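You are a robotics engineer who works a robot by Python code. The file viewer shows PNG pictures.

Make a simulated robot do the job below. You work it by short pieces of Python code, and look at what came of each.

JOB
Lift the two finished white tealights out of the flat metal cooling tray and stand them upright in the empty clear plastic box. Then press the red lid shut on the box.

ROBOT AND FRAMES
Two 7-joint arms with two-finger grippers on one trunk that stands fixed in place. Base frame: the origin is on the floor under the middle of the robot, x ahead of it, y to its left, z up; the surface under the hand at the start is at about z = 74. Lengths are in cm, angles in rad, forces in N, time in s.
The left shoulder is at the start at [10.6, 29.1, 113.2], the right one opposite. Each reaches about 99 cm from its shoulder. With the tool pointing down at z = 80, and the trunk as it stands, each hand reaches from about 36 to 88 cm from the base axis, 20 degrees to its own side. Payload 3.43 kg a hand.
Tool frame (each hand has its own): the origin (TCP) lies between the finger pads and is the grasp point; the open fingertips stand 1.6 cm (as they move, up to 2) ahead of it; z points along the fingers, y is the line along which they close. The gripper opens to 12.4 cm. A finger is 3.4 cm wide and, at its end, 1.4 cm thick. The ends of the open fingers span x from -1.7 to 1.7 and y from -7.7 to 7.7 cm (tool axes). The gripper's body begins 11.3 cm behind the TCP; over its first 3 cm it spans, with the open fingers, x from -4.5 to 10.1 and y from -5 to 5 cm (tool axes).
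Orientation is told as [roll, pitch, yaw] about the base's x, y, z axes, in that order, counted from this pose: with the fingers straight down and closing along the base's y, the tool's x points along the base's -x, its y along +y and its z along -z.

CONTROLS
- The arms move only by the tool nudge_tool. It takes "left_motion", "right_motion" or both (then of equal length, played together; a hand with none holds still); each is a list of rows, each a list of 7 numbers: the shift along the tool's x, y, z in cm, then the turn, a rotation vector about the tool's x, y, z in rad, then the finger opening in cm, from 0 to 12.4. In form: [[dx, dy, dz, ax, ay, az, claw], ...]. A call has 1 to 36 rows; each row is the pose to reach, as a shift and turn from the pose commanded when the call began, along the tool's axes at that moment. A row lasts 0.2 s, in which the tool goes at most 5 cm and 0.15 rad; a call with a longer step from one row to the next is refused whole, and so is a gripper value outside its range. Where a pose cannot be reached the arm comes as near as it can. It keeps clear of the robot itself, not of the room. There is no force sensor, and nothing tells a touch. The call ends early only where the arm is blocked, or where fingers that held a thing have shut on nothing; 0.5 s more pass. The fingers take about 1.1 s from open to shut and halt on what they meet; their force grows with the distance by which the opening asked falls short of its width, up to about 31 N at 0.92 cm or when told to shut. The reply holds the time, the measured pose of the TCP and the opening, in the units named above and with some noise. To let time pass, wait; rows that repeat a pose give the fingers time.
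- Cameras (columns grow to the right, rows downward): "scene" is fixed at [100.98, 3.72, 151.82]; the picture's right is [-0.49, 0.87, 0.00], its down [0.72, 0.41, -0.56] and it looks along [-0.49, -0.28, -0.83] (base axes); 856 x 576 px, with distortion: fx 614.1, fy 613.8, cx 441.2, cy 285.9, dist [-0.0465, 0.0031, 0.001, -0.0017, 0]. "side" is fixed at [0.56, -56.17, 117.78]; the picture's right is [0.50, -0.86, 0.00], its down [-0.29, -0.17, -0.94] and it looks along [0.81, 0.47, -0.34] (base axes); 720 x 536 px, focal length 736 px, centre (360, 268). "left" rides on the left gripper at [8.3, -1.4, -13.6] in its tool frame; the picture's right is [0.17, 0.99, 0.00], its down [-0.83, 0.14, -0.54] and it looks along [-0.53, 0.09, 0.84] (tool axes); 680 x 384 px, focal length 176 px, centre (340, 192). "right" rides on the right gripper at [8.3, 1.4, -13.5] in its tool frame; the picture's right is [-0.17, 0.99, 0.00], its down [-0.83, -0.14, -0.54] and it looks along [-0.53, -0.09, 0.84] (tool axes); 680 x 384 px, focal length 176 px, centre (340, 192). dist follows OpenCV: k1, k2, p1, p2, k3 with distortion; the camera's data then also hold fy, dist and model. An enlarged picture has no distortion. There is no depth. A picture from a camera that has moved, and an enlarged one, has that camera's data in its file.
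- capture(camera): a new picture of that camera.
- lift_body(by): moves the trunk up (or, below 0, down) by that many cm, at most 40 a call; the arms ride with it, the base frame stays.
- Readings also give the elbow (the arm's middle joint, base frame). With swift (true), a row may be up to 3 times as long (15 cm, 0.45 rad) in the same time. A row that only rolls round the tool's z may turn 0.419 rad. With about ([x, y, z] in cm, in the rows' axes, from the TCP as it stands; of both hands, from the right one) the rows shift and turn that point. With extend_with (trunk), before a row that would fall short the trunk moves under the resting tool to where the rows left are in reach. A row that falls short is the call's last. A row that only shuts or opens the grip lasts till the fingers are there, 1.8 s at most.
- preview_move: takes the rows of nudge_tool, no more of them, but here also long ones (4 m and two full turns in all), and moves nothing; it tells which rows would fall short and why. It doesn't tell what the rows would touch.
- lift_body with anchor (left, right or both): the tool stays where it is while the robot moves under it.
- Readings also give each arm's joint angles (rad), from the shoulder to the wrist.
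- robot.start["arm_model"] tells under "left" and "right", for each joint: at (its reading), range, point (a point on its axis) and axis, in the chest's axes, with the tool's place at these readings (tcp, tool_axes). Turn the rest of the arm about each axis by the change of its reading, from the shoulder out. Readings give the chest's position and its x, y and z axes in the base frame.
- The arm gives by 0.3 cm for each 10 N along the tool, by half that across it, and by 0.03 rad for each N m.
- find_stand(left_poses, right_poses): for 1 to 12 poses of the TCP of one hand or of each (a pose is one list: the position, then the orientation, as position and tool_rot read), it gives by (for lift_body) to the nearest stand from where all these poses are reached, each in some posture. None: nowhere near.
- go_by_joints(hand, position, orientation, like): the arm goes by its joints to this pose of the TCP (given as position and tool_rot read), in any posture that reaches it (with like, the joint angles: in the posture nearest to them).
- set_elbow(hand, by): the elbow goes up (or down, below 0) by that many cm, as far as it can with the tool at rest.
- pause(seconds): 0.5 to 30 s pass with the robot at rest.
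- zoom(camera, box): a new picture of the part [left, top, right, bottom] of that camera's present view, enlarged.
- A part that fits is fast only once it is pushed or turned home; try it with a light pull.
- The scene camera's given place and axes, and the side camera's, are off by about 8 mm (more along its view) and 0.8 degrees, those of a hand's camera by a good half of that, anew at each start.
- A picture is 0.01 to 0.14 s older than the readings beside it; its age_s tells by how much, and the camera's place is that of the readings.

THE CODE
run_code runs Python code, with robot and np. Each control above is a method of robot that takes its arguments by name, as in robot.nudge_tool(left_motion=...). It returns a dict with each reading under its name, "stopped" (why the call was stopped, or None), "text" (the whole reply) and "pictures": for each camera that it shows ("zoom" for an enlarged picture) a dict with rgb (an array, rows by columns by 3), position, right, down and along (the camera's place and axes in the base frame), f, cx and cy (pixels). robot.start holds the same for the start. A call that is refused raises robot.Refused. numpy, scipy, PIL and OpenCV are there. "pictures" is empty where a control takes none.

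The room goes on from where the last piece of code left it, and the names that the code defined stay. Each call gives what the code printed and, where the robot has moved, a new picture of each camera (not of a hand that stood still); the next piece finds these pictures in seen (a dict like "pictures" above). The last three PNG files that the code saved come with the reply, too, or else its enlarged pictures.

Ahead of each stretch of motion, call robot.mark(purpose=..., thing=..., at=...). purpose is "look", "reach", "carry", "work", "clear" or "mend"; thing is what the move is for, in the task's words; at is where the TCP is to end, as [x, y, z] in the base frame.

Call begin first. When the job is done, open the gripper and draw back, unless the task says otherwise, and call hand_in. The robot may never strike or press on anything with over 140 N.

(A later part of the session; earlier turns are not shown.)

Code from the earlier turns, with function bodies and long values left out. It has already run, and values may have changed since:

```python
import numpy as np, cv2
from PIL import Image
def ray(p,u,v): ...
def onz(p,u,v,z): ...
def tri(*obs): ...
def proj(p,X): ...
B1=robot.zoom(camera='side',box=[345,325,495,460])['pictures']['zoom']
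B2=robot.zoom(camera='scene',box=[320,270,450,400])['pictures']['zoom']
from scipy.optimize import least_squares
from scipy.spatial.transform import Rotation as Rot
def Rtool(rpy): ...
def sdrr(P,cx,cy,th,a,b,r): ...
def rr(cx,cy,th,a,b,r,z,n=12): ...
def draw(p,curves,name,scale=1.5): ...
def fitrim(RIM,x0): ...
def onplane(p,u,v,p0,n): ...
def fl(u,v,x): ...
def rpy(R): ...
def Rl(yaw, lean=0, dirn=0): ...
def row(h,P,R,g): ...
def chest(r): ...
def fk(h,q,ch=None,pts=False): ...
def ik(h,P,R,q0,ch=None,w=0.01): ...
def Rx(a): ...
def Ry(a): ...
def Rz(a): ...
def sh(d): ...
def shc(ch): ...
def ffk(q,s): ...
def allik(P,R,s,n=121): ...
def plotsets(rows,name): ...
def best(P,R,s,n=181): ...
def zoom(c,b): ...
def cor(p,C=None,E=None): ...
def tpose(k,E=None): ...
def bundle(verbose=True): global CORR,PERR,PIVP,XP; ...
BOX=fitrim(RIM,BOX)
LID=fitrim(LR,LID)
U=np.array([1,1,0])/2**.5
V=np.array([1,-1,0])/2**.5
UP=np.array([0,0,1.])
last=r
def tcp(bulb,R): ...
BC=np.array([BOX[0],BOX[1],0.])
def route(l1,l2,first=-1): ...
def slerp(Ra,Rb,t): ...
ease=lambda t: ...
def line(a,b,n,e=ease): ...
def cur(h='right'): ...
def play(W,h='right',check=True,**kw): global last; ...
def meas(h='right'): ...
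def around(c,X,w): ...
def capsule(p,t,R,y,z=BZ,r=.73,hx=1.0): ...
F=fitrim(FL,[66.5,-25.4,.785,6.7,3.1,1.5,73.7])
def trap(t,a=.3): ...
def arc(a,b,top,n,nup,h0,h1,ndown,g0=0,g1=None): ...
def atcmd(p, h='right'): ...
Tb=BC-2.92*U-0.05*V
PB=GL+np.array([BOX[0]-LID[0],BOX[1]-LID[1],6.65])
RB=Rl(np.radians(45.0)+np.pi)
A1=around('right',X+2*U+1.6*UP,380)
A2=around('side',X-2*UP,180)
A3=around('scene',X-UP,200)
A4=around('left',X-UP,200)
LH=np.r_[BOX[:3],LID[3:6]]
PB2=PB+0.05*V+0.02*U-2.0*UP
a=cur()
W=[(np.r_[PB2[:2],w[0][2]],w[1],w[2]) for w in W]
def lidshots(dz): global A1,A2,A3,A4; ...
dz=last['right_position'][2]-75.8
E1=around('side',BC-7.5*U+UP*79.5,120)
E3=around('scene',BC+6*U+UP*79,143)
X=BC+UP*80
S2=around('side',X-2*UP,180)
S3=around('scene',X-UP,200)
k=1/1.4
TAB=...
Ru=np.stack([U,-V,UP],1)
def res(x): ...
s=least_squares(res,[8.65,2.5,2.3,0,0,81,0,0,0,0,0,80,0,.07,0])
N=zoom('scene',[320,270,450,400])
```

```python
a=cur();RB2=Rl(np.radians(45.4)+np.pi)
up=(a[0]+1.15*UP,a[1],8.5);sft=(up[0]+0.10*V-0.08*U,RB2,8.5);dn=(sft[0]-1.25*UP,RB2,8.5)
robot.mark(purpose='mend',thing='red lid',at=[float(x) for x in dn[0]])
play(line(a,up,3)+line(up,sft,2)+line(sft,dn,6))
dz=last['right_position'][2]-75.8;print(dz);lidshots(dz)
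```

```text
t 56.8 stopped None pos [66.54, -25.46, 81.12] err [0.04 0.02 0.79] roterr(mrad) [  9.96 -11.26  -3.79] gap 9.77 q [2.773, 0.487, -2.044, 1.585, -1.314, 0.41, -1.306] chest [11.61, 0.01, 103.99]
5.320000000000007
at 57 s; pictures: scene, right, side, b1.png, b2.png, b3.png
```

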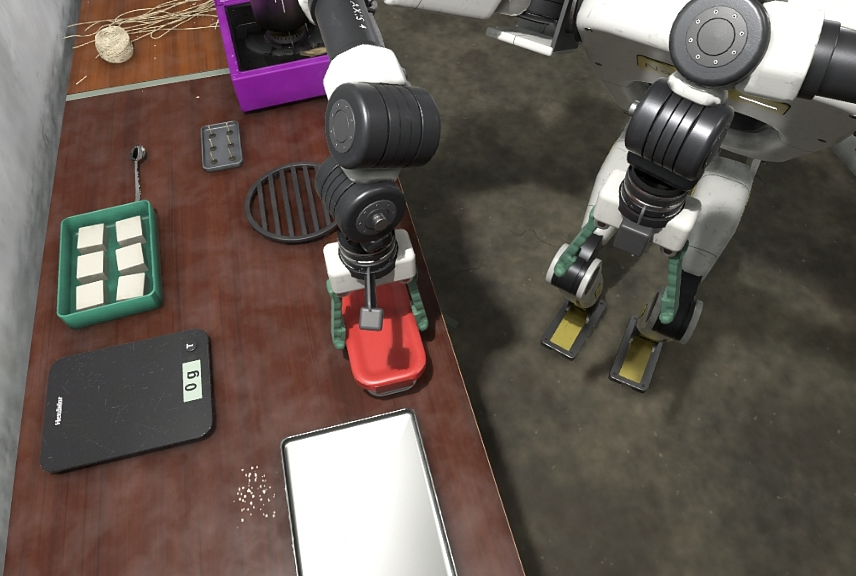

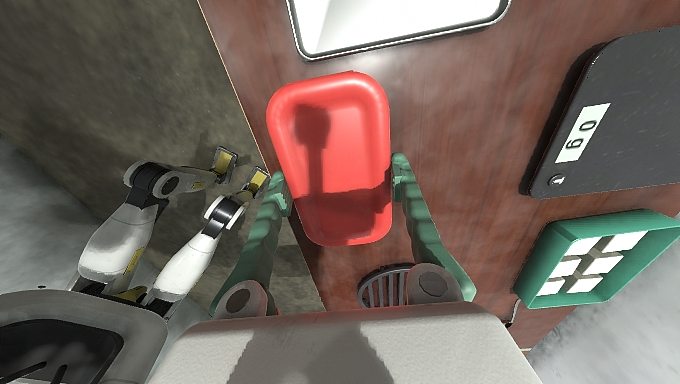

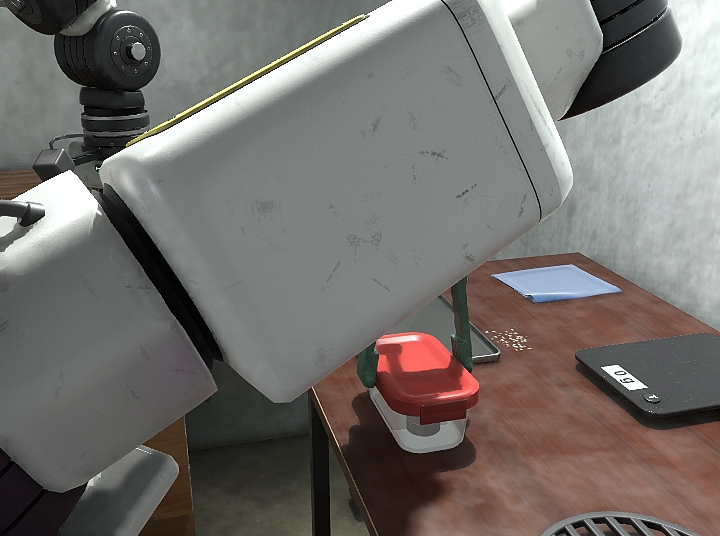

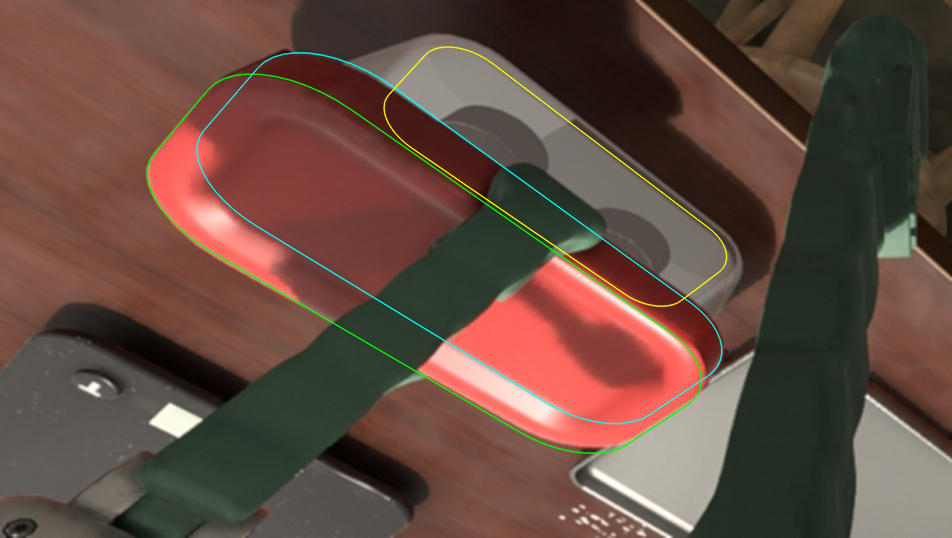

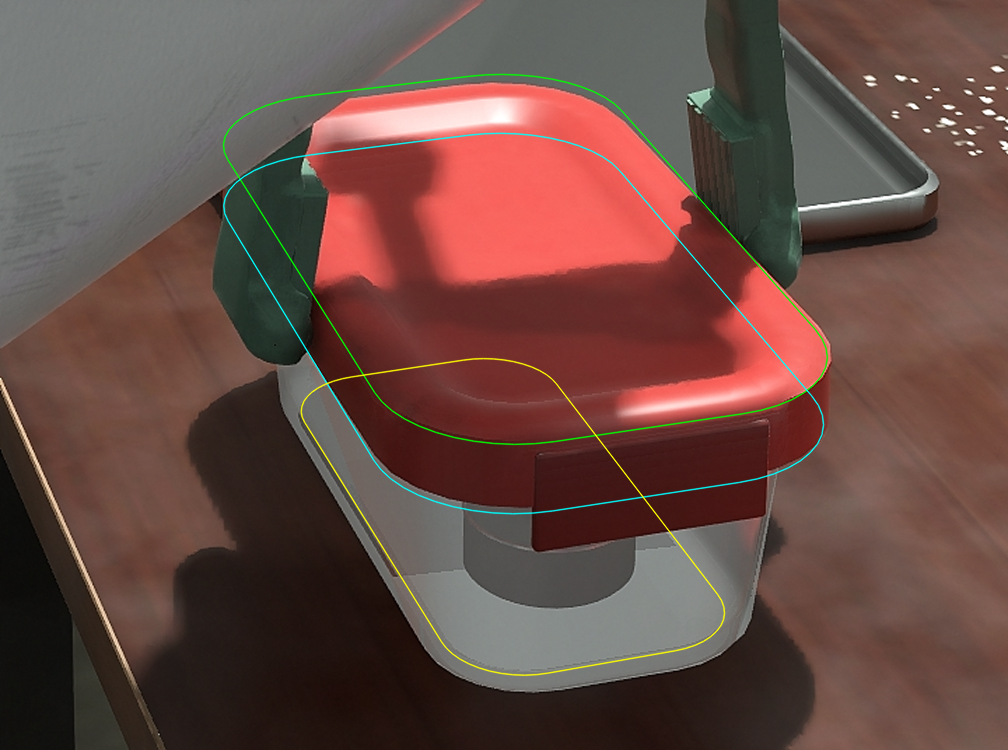

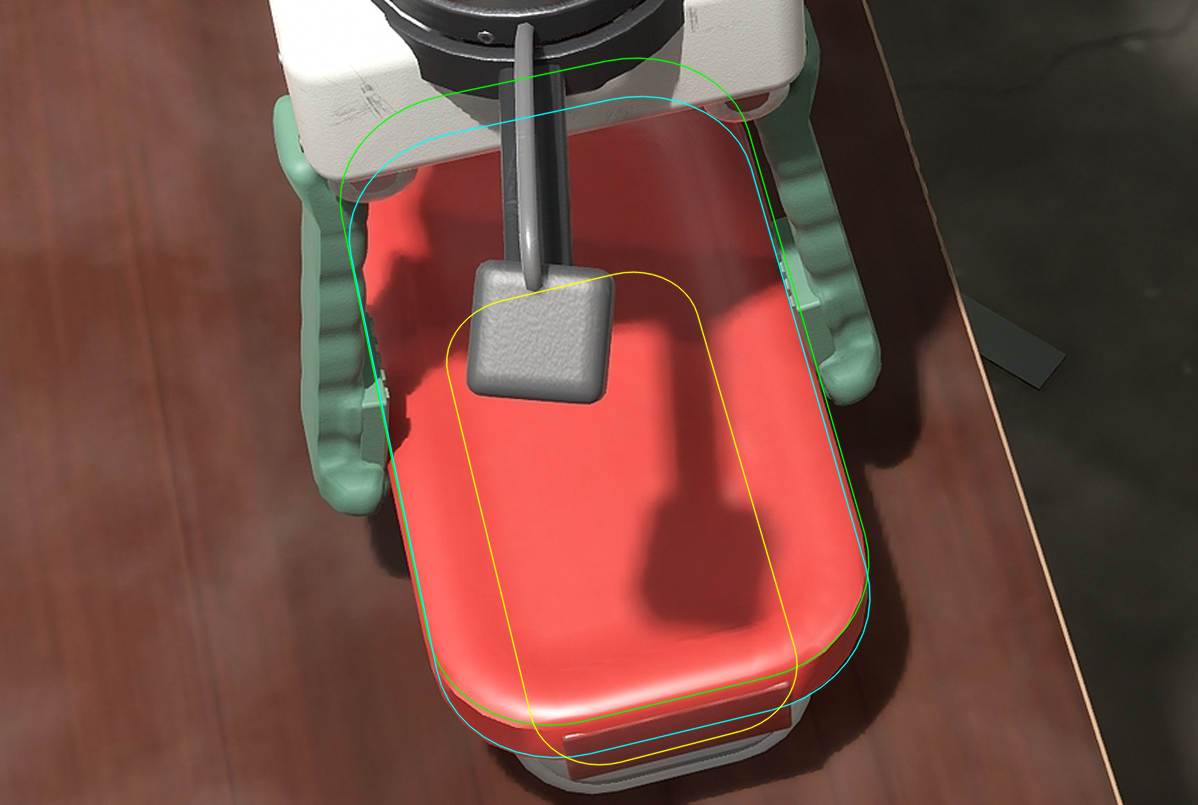

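```python
a=cur();RB3=Rot.from_rotvec(0.03*V).as_matrix()@RB2
P3=a[0]+1.3*RB2[:,2]-1.3*RB3[:,2]-0.85*UP
robot.mark(purpose='work',thing='red lid',at=[float(x) for x in P3])
play(line(a,(P3,RB3,8.5),5))
dz=last['right_position'][2]-75.8;print(dz,last['text']);lidshots(dz)
```

```text
t 58.0 stopped None pos [66.5, -25.56, 80.96] err [ 0.03 -0.06  1.48] roterr(mrad) [-3.37 -3.4  -3.93] gap 9.77 q [2.768, 0.501, -2.039, 1.599, -1.304, 0.396, -1.299] chest [11.61, 0.09, 104.05]
5.159999999999997 time_s: 58.0
left_position: [51.01, 0.2, 89.83]
left_tool_rot: [0.001, -0.002, 0.0]
left_finger_gap: 12.42
left_joint angles: [2.883, 0.059, -1.684, 1.758, -1.379, 0.562, -2.993]
left_elbow: [45.72, 28.27, 123.58]
right_position: [66.5, -25.56, 80.96]
right_tool_rot: [0.005, 0.03, -2.353]
right_finger_gap: 9.77
right_joint angles: [2.768, 0.501, -2.039, 1.599, -1.304, 0.396, -1.299]
right_elbow: [45.24, -44.94, 117.57]
right joints allow a turn about the tool's z of: [4.189, -1.745]
trunk travel left (down, up): [-18.1, 41.0]
chest position: [11.61, 0.09, 104.05]
chest axes: [[0.7503, -0.0004, -0.6611], [0.0001, 1.0, -0.0005], [0.6611, 0.0004, 0.7503]]
at 58 s; pictures: scene, side, b1.png, b2.png, b3.png
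```

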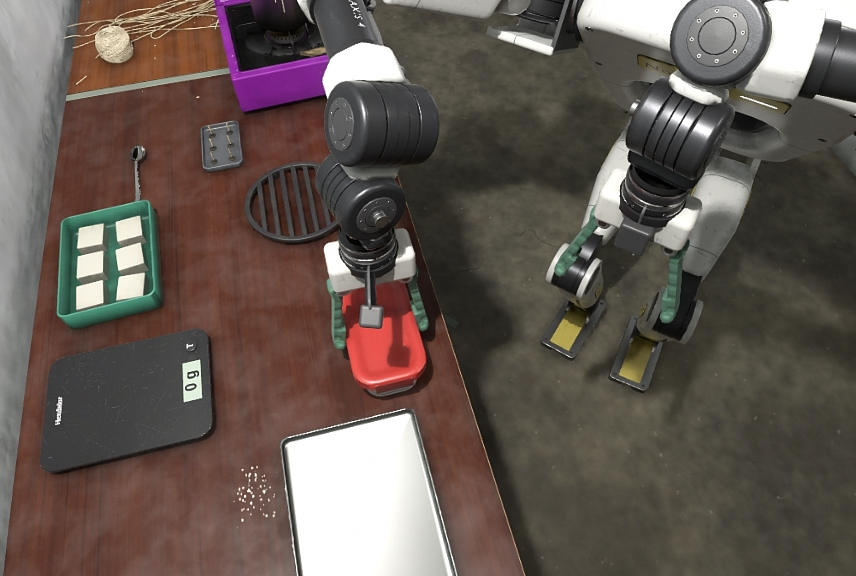

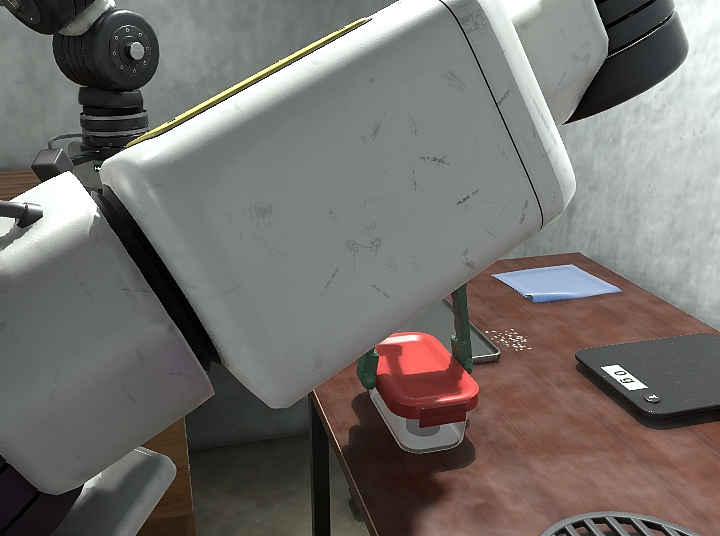

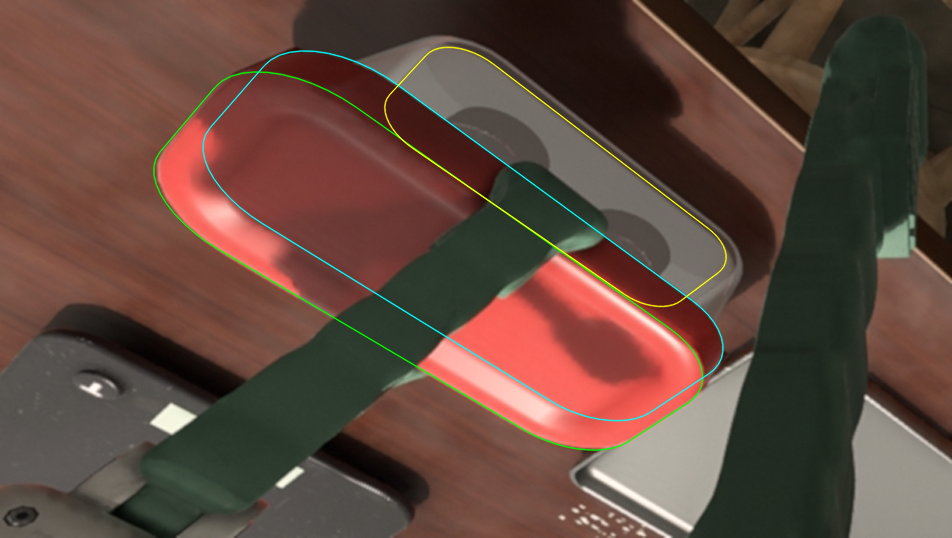

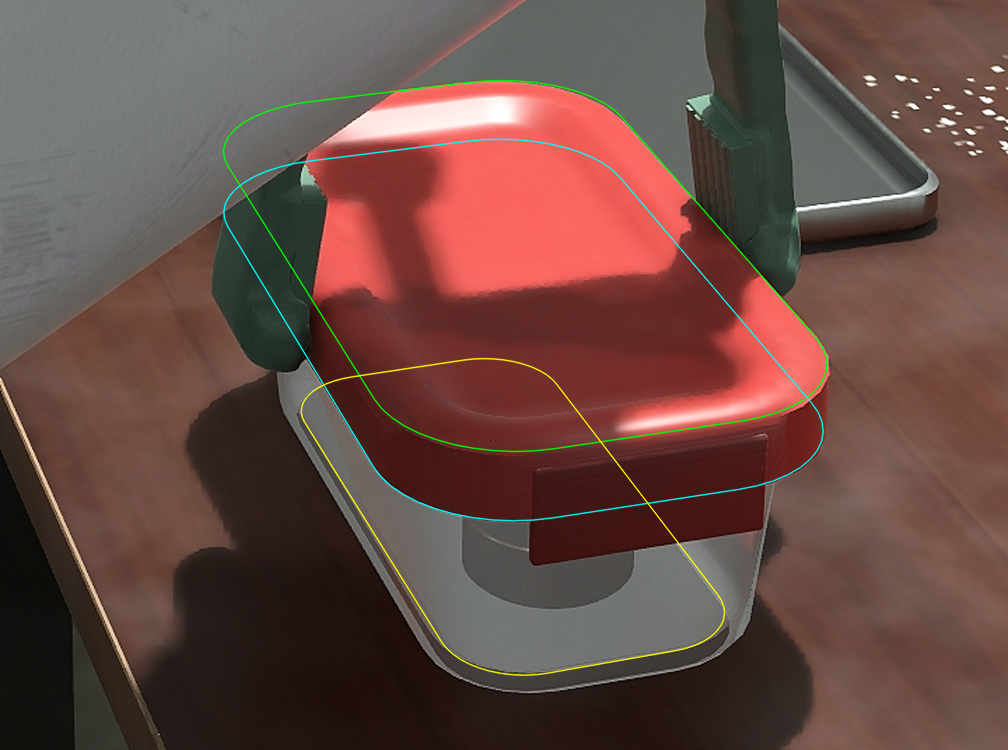

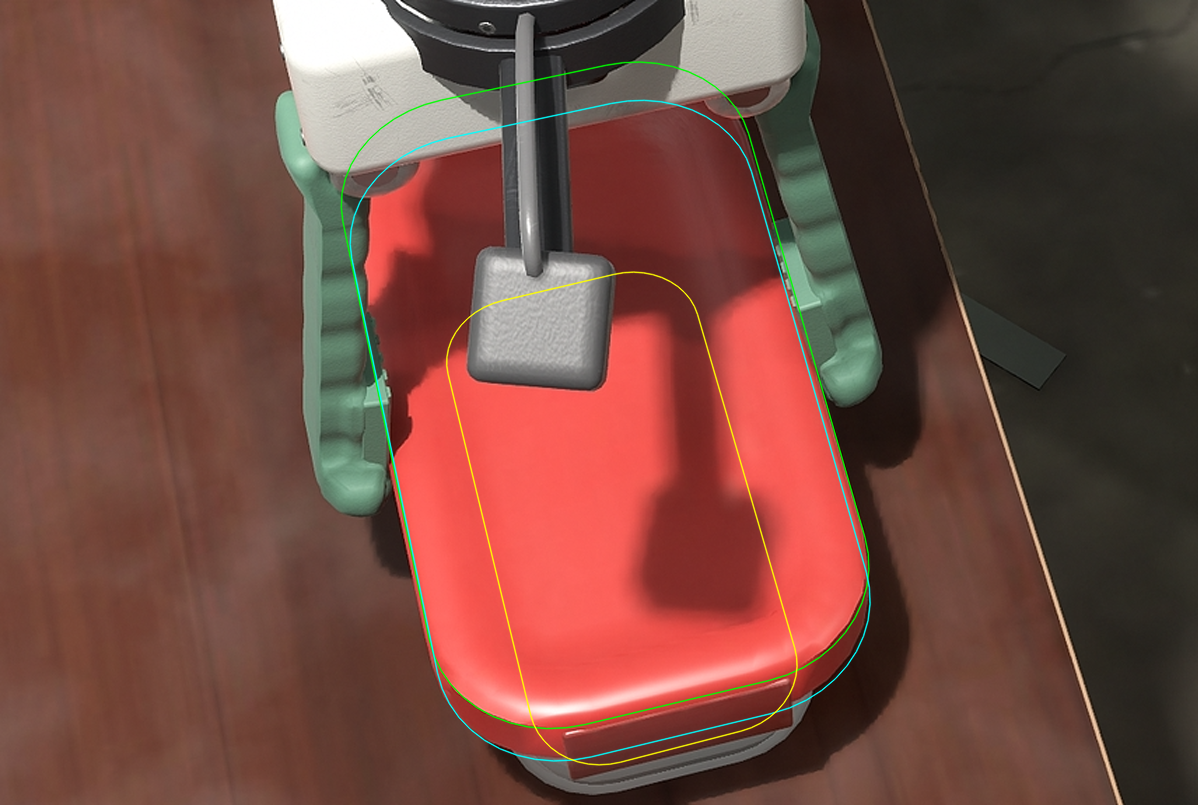

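```python
N0=zoom('side',[345,325,495,460])
a=cur();P4=a[0]+(1.48+0.6)*UP
robot.mark(purpose='work',thing='red lid',at=[float(x) for x in P4])
play(line(a,(P4,RB3,8.5),6))
dz=last['right_position'][2]-75.8;print(dz);lidshots(dz)
N=zoom('side',[345,325,495,460]);Image.fromarray(np.hstack([N0['rgb'],N['rgb']])).save('b4.png')
```

```text
t 59.7 stopped None pos [66.43, -25.54, 81.59] err [-0.04 -0.04  0.03] roterr(mrad) [-4.08 -2.7  -3.93] gap 9.77 q [2.782, 0.503, -2.032, 1.6, -1.319, 0.405, -1.302] chest [11.82, -0.02, 103.96]
5.790000000000006
at 60 s; pictures: scene, right, side, b2.png, b3.png, b4.png
```

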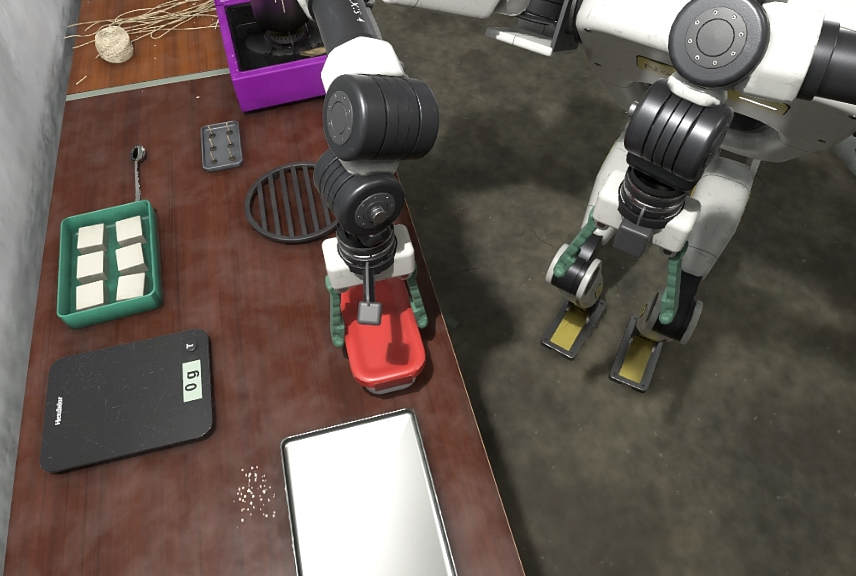

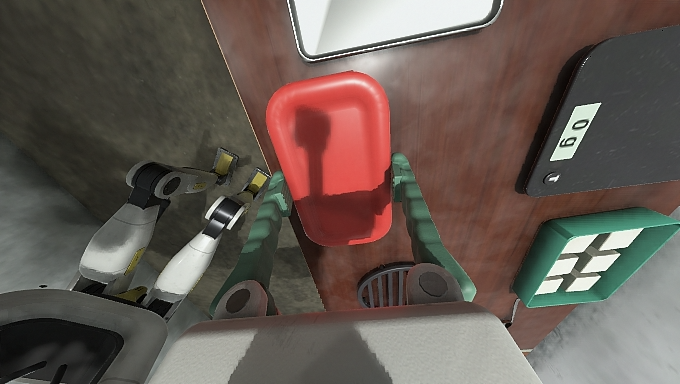

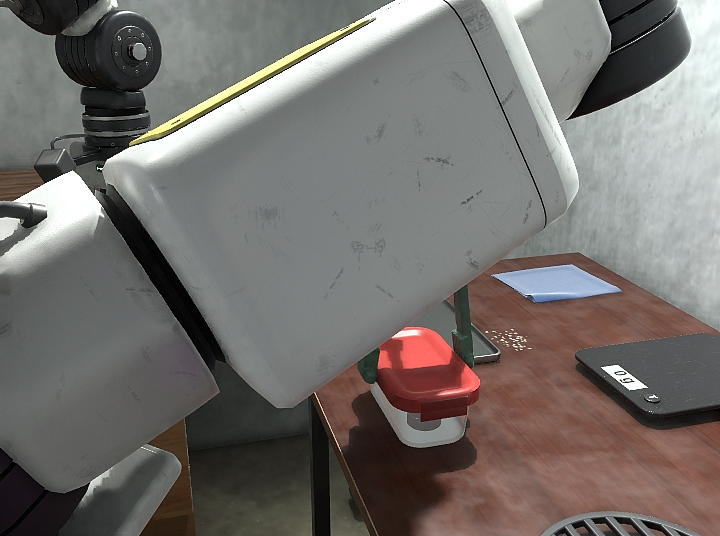

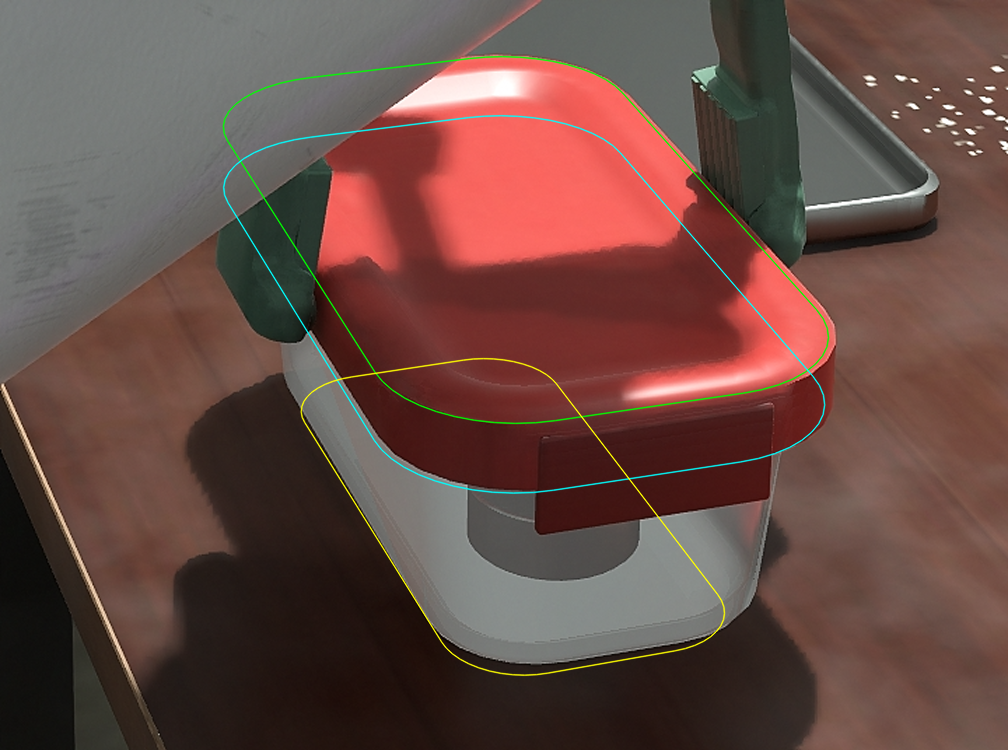

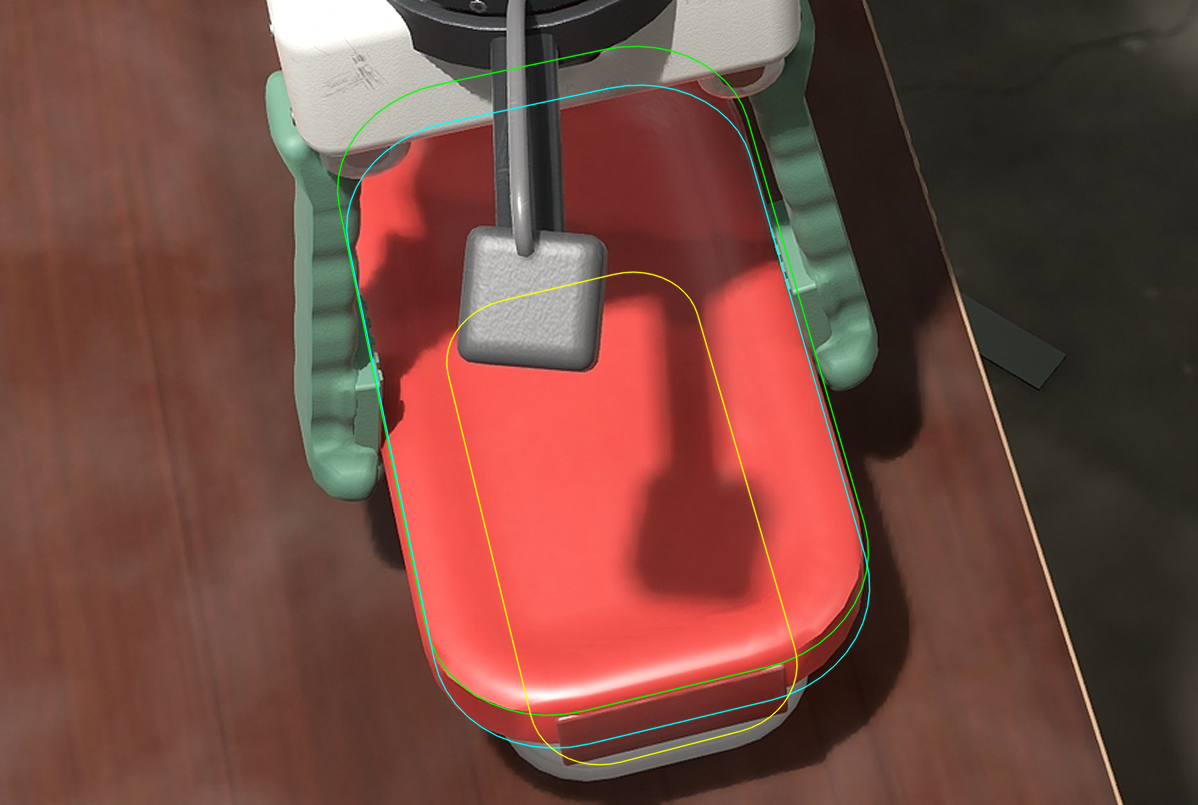

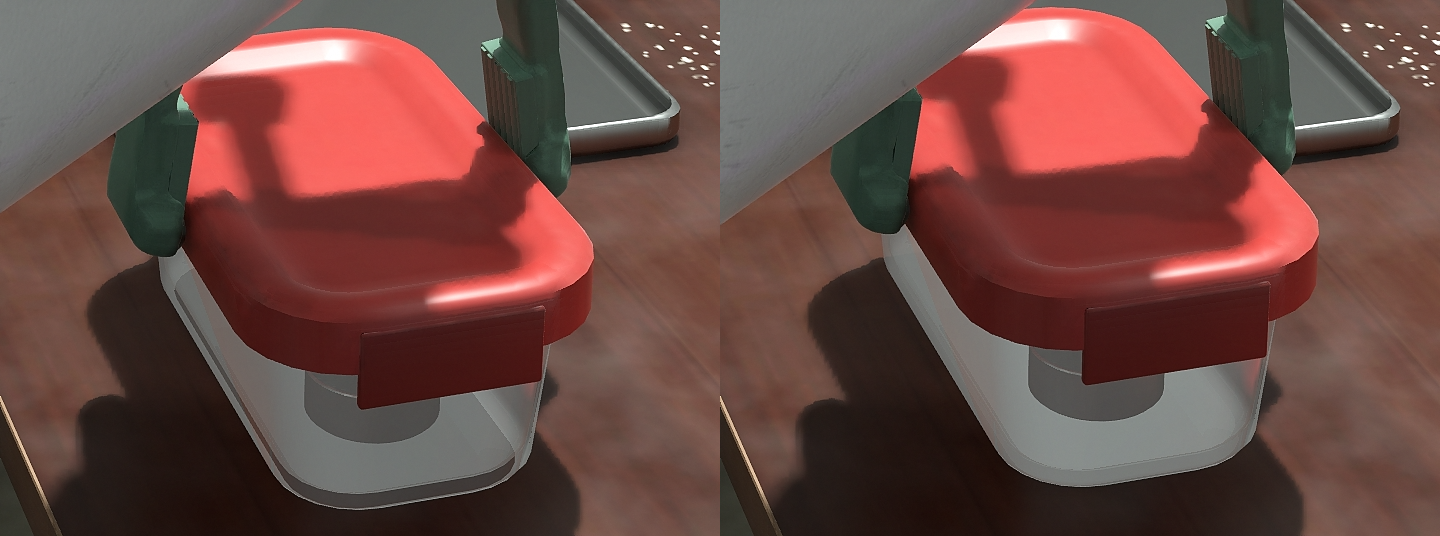

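```python
a=cur();P5=a[0]-0.78*UP
robot.mark(purpose='carry',thing='closed clear plastic box',at=[float(x) for x in P5])
r=play(line(a,(P5,RB3,8.5),4))
P6=P5+9.0*UP+2*V*0
R6=Rl(np.radians(45)+np.pi,.12,0.3)
W=[(P5,RB3,12.4)]+line((P5,RB3,12.4),(P6,R6,12.4),7)
print(robot.preview_move(right_motion=[row('right',*w) for w in W])['text'])
for dz_ in (8,10,12,14):
    for off in ([0,0,0],[3,0,0],[6,0,0]):
        print(dz_,off,robot.preview_move(right_motion=[row('right',P5+3*UP,RB3,12.4),row('right',P5+dz_*UP+off,RB3,12.4)])['text'][:120])
```

```text
t 60.7 stopped None pos [66.61, -25.46, 81.01] err [0.14 0.04 0.23] roterr(mrad) [-4.08 -2.7  -3.93] gap 9.77 q [2.768, 0.501, -2.032, 1.599, -1.311, 0.394, -1.3] chest [11.81, -0.02, 103.97]
every row is in reach
8 [0, 0, 0] every row is in reach
8 [3, 0, 0] every row is in reach
8 [6, 0, 0] every row is in reach
10 [0, 0, 0] every row is in reach
10 [3, 0, 0] every row is in reach
10 [6, 0, 0] every row is in reach
12 [0, 0, 0] every row is in reach
12 [3, 0, 0] every row is in reach
12 [6, 0, 0] every row is in reach
14 [0, 0, 0] right hand would fall short: row 2 (row 2: joint 1, 5 at its end (1 is at the shoulder); short by 2.2 cm and 0.0 rad; th
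14 [3, 0, 0] right hand would fall short: row 2 (row 2: joint 1, 5 at its end (1 is at the shoulder); short by 1.1 cm and 0.0 rad; th
14 [6, 0, 0] every row is in reach
at 61 s; pictures: scene, right, side
```

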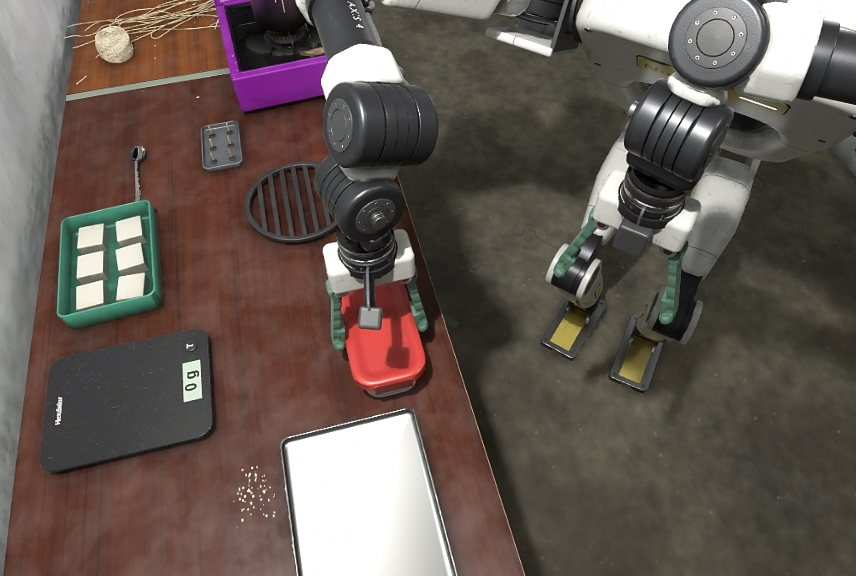

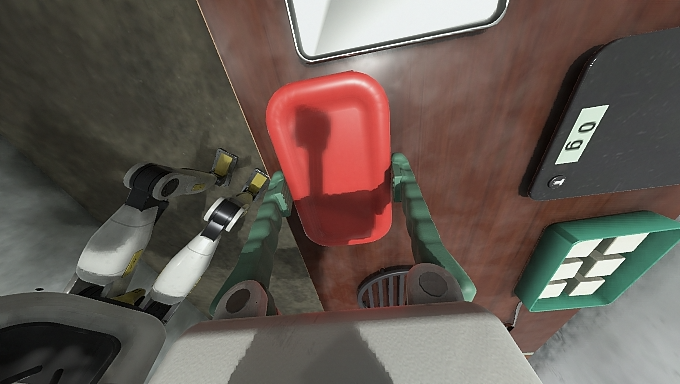

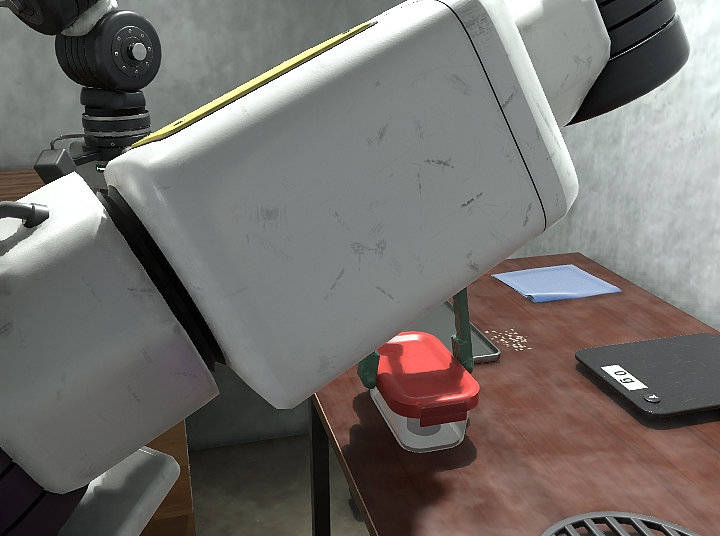

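```python
P6=P5+12*UP
robot.mark(purpose='clear',thing='red lid',at=[float(x) for x in P6])
play([(P5,RB3,12.4)]+line((P5,RB3,12.4),(P6,RB3,12.4),7))
lidshots(5.16)
N=zoom('side',[345,325,495,460]);Image.fromarray(np.hstack([N0['rgb'],N['rgb']])).save('b2.png')
```

```text
t 63.3 stopped None pos [66.53, -25.49, 92.73] err [ 0.06  0.01 -0.05] roterr(mrad) [-3.38 -1.99 -3.9 ] gap 12.4 q [2.964, 0.436, -2.039, 1.473, -1.457, 0.6, -1.424] chest [11.82, -0.02, 103.92]
at 63 s; pictures: scene, right, side, b1.png, b3.png, b2.png
```

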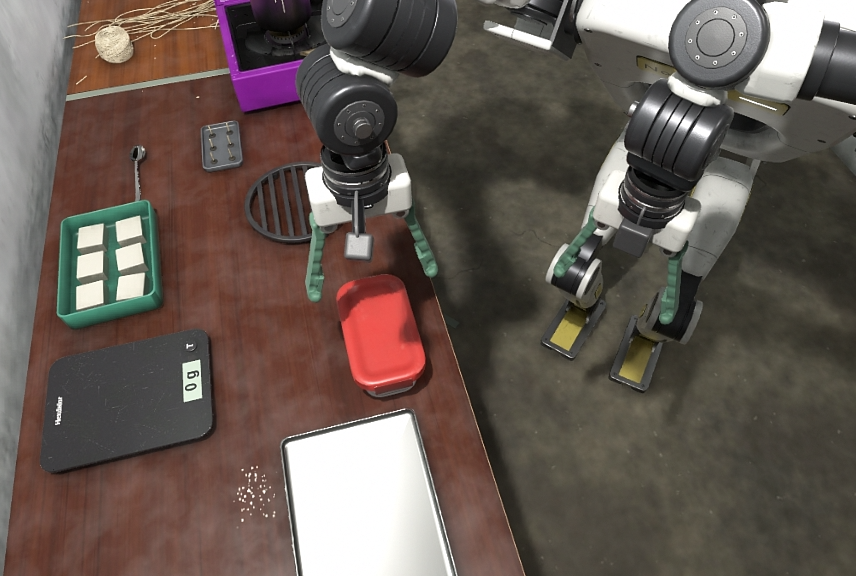

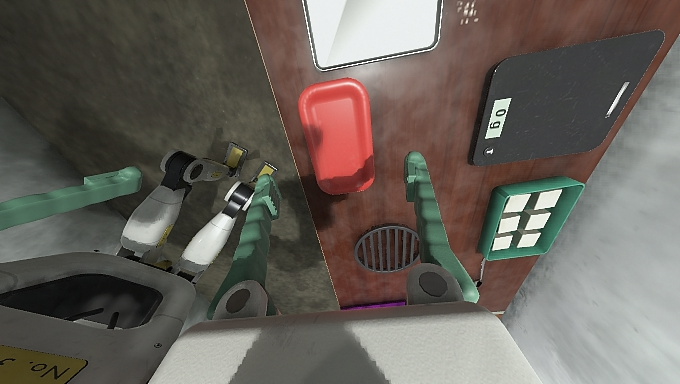

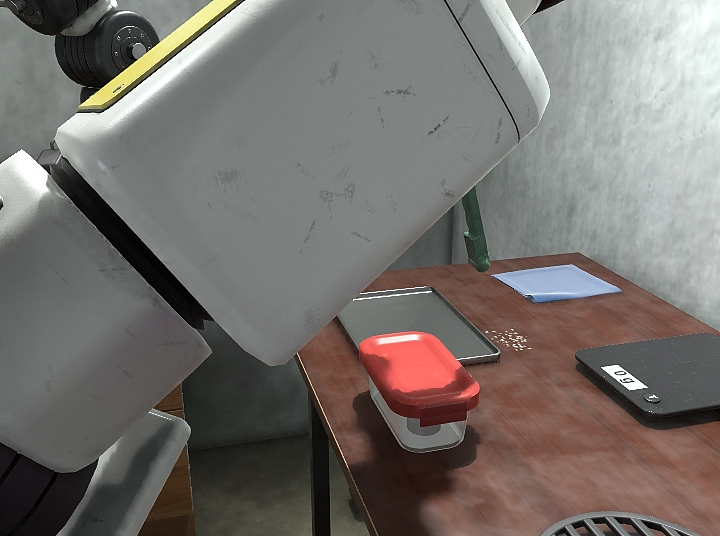

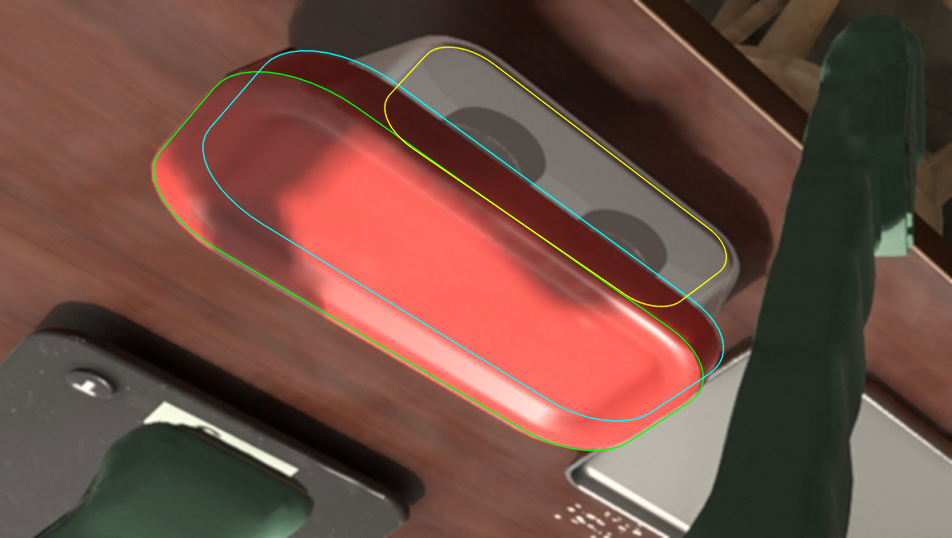

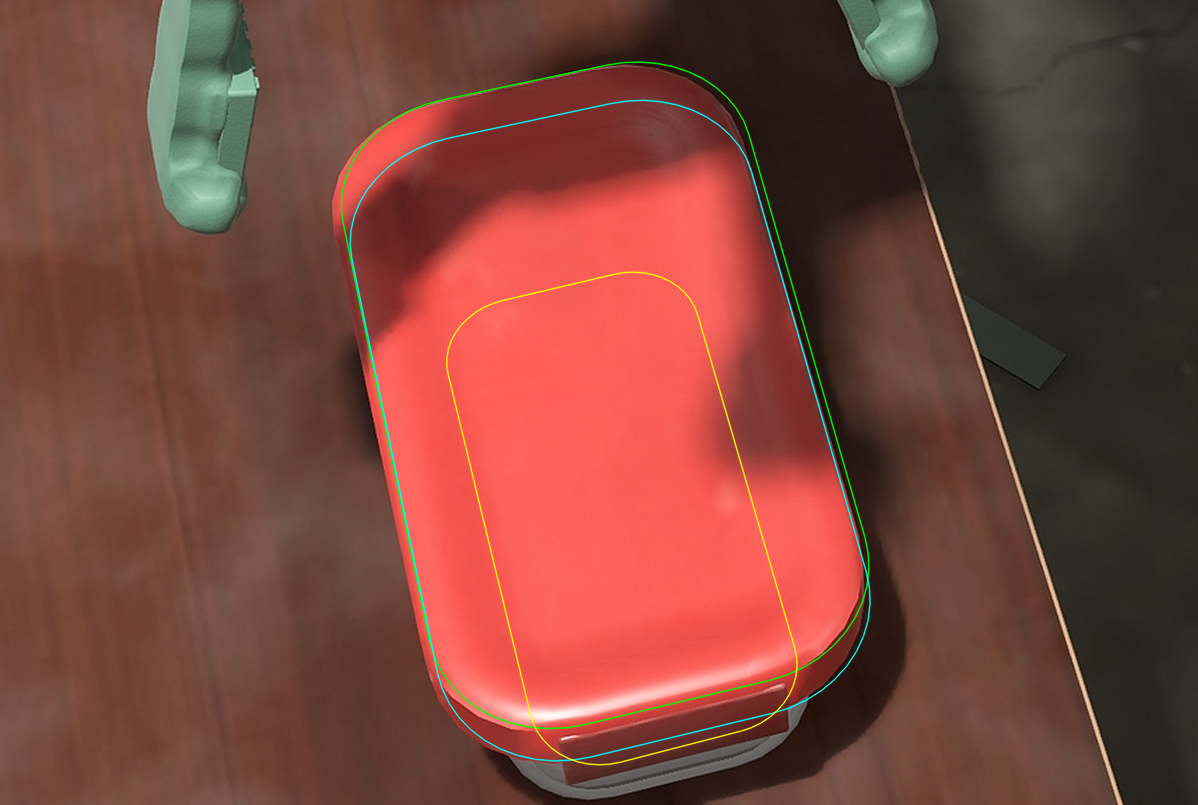

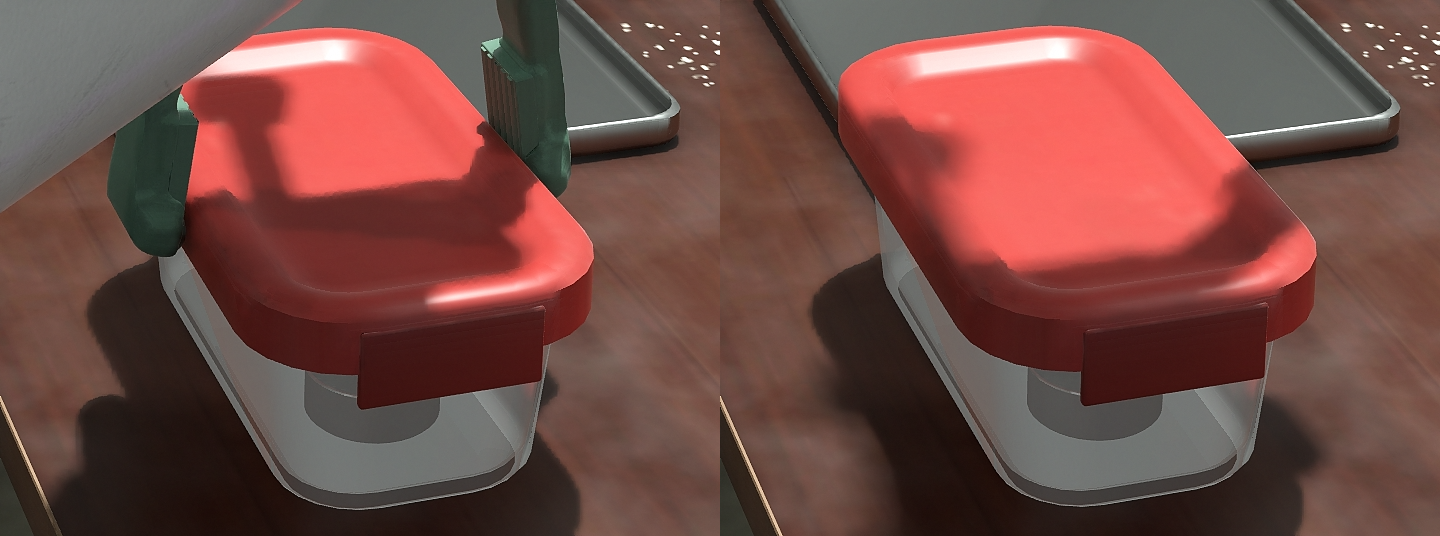

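Request:
hand_in()

```text
Handed in.
```

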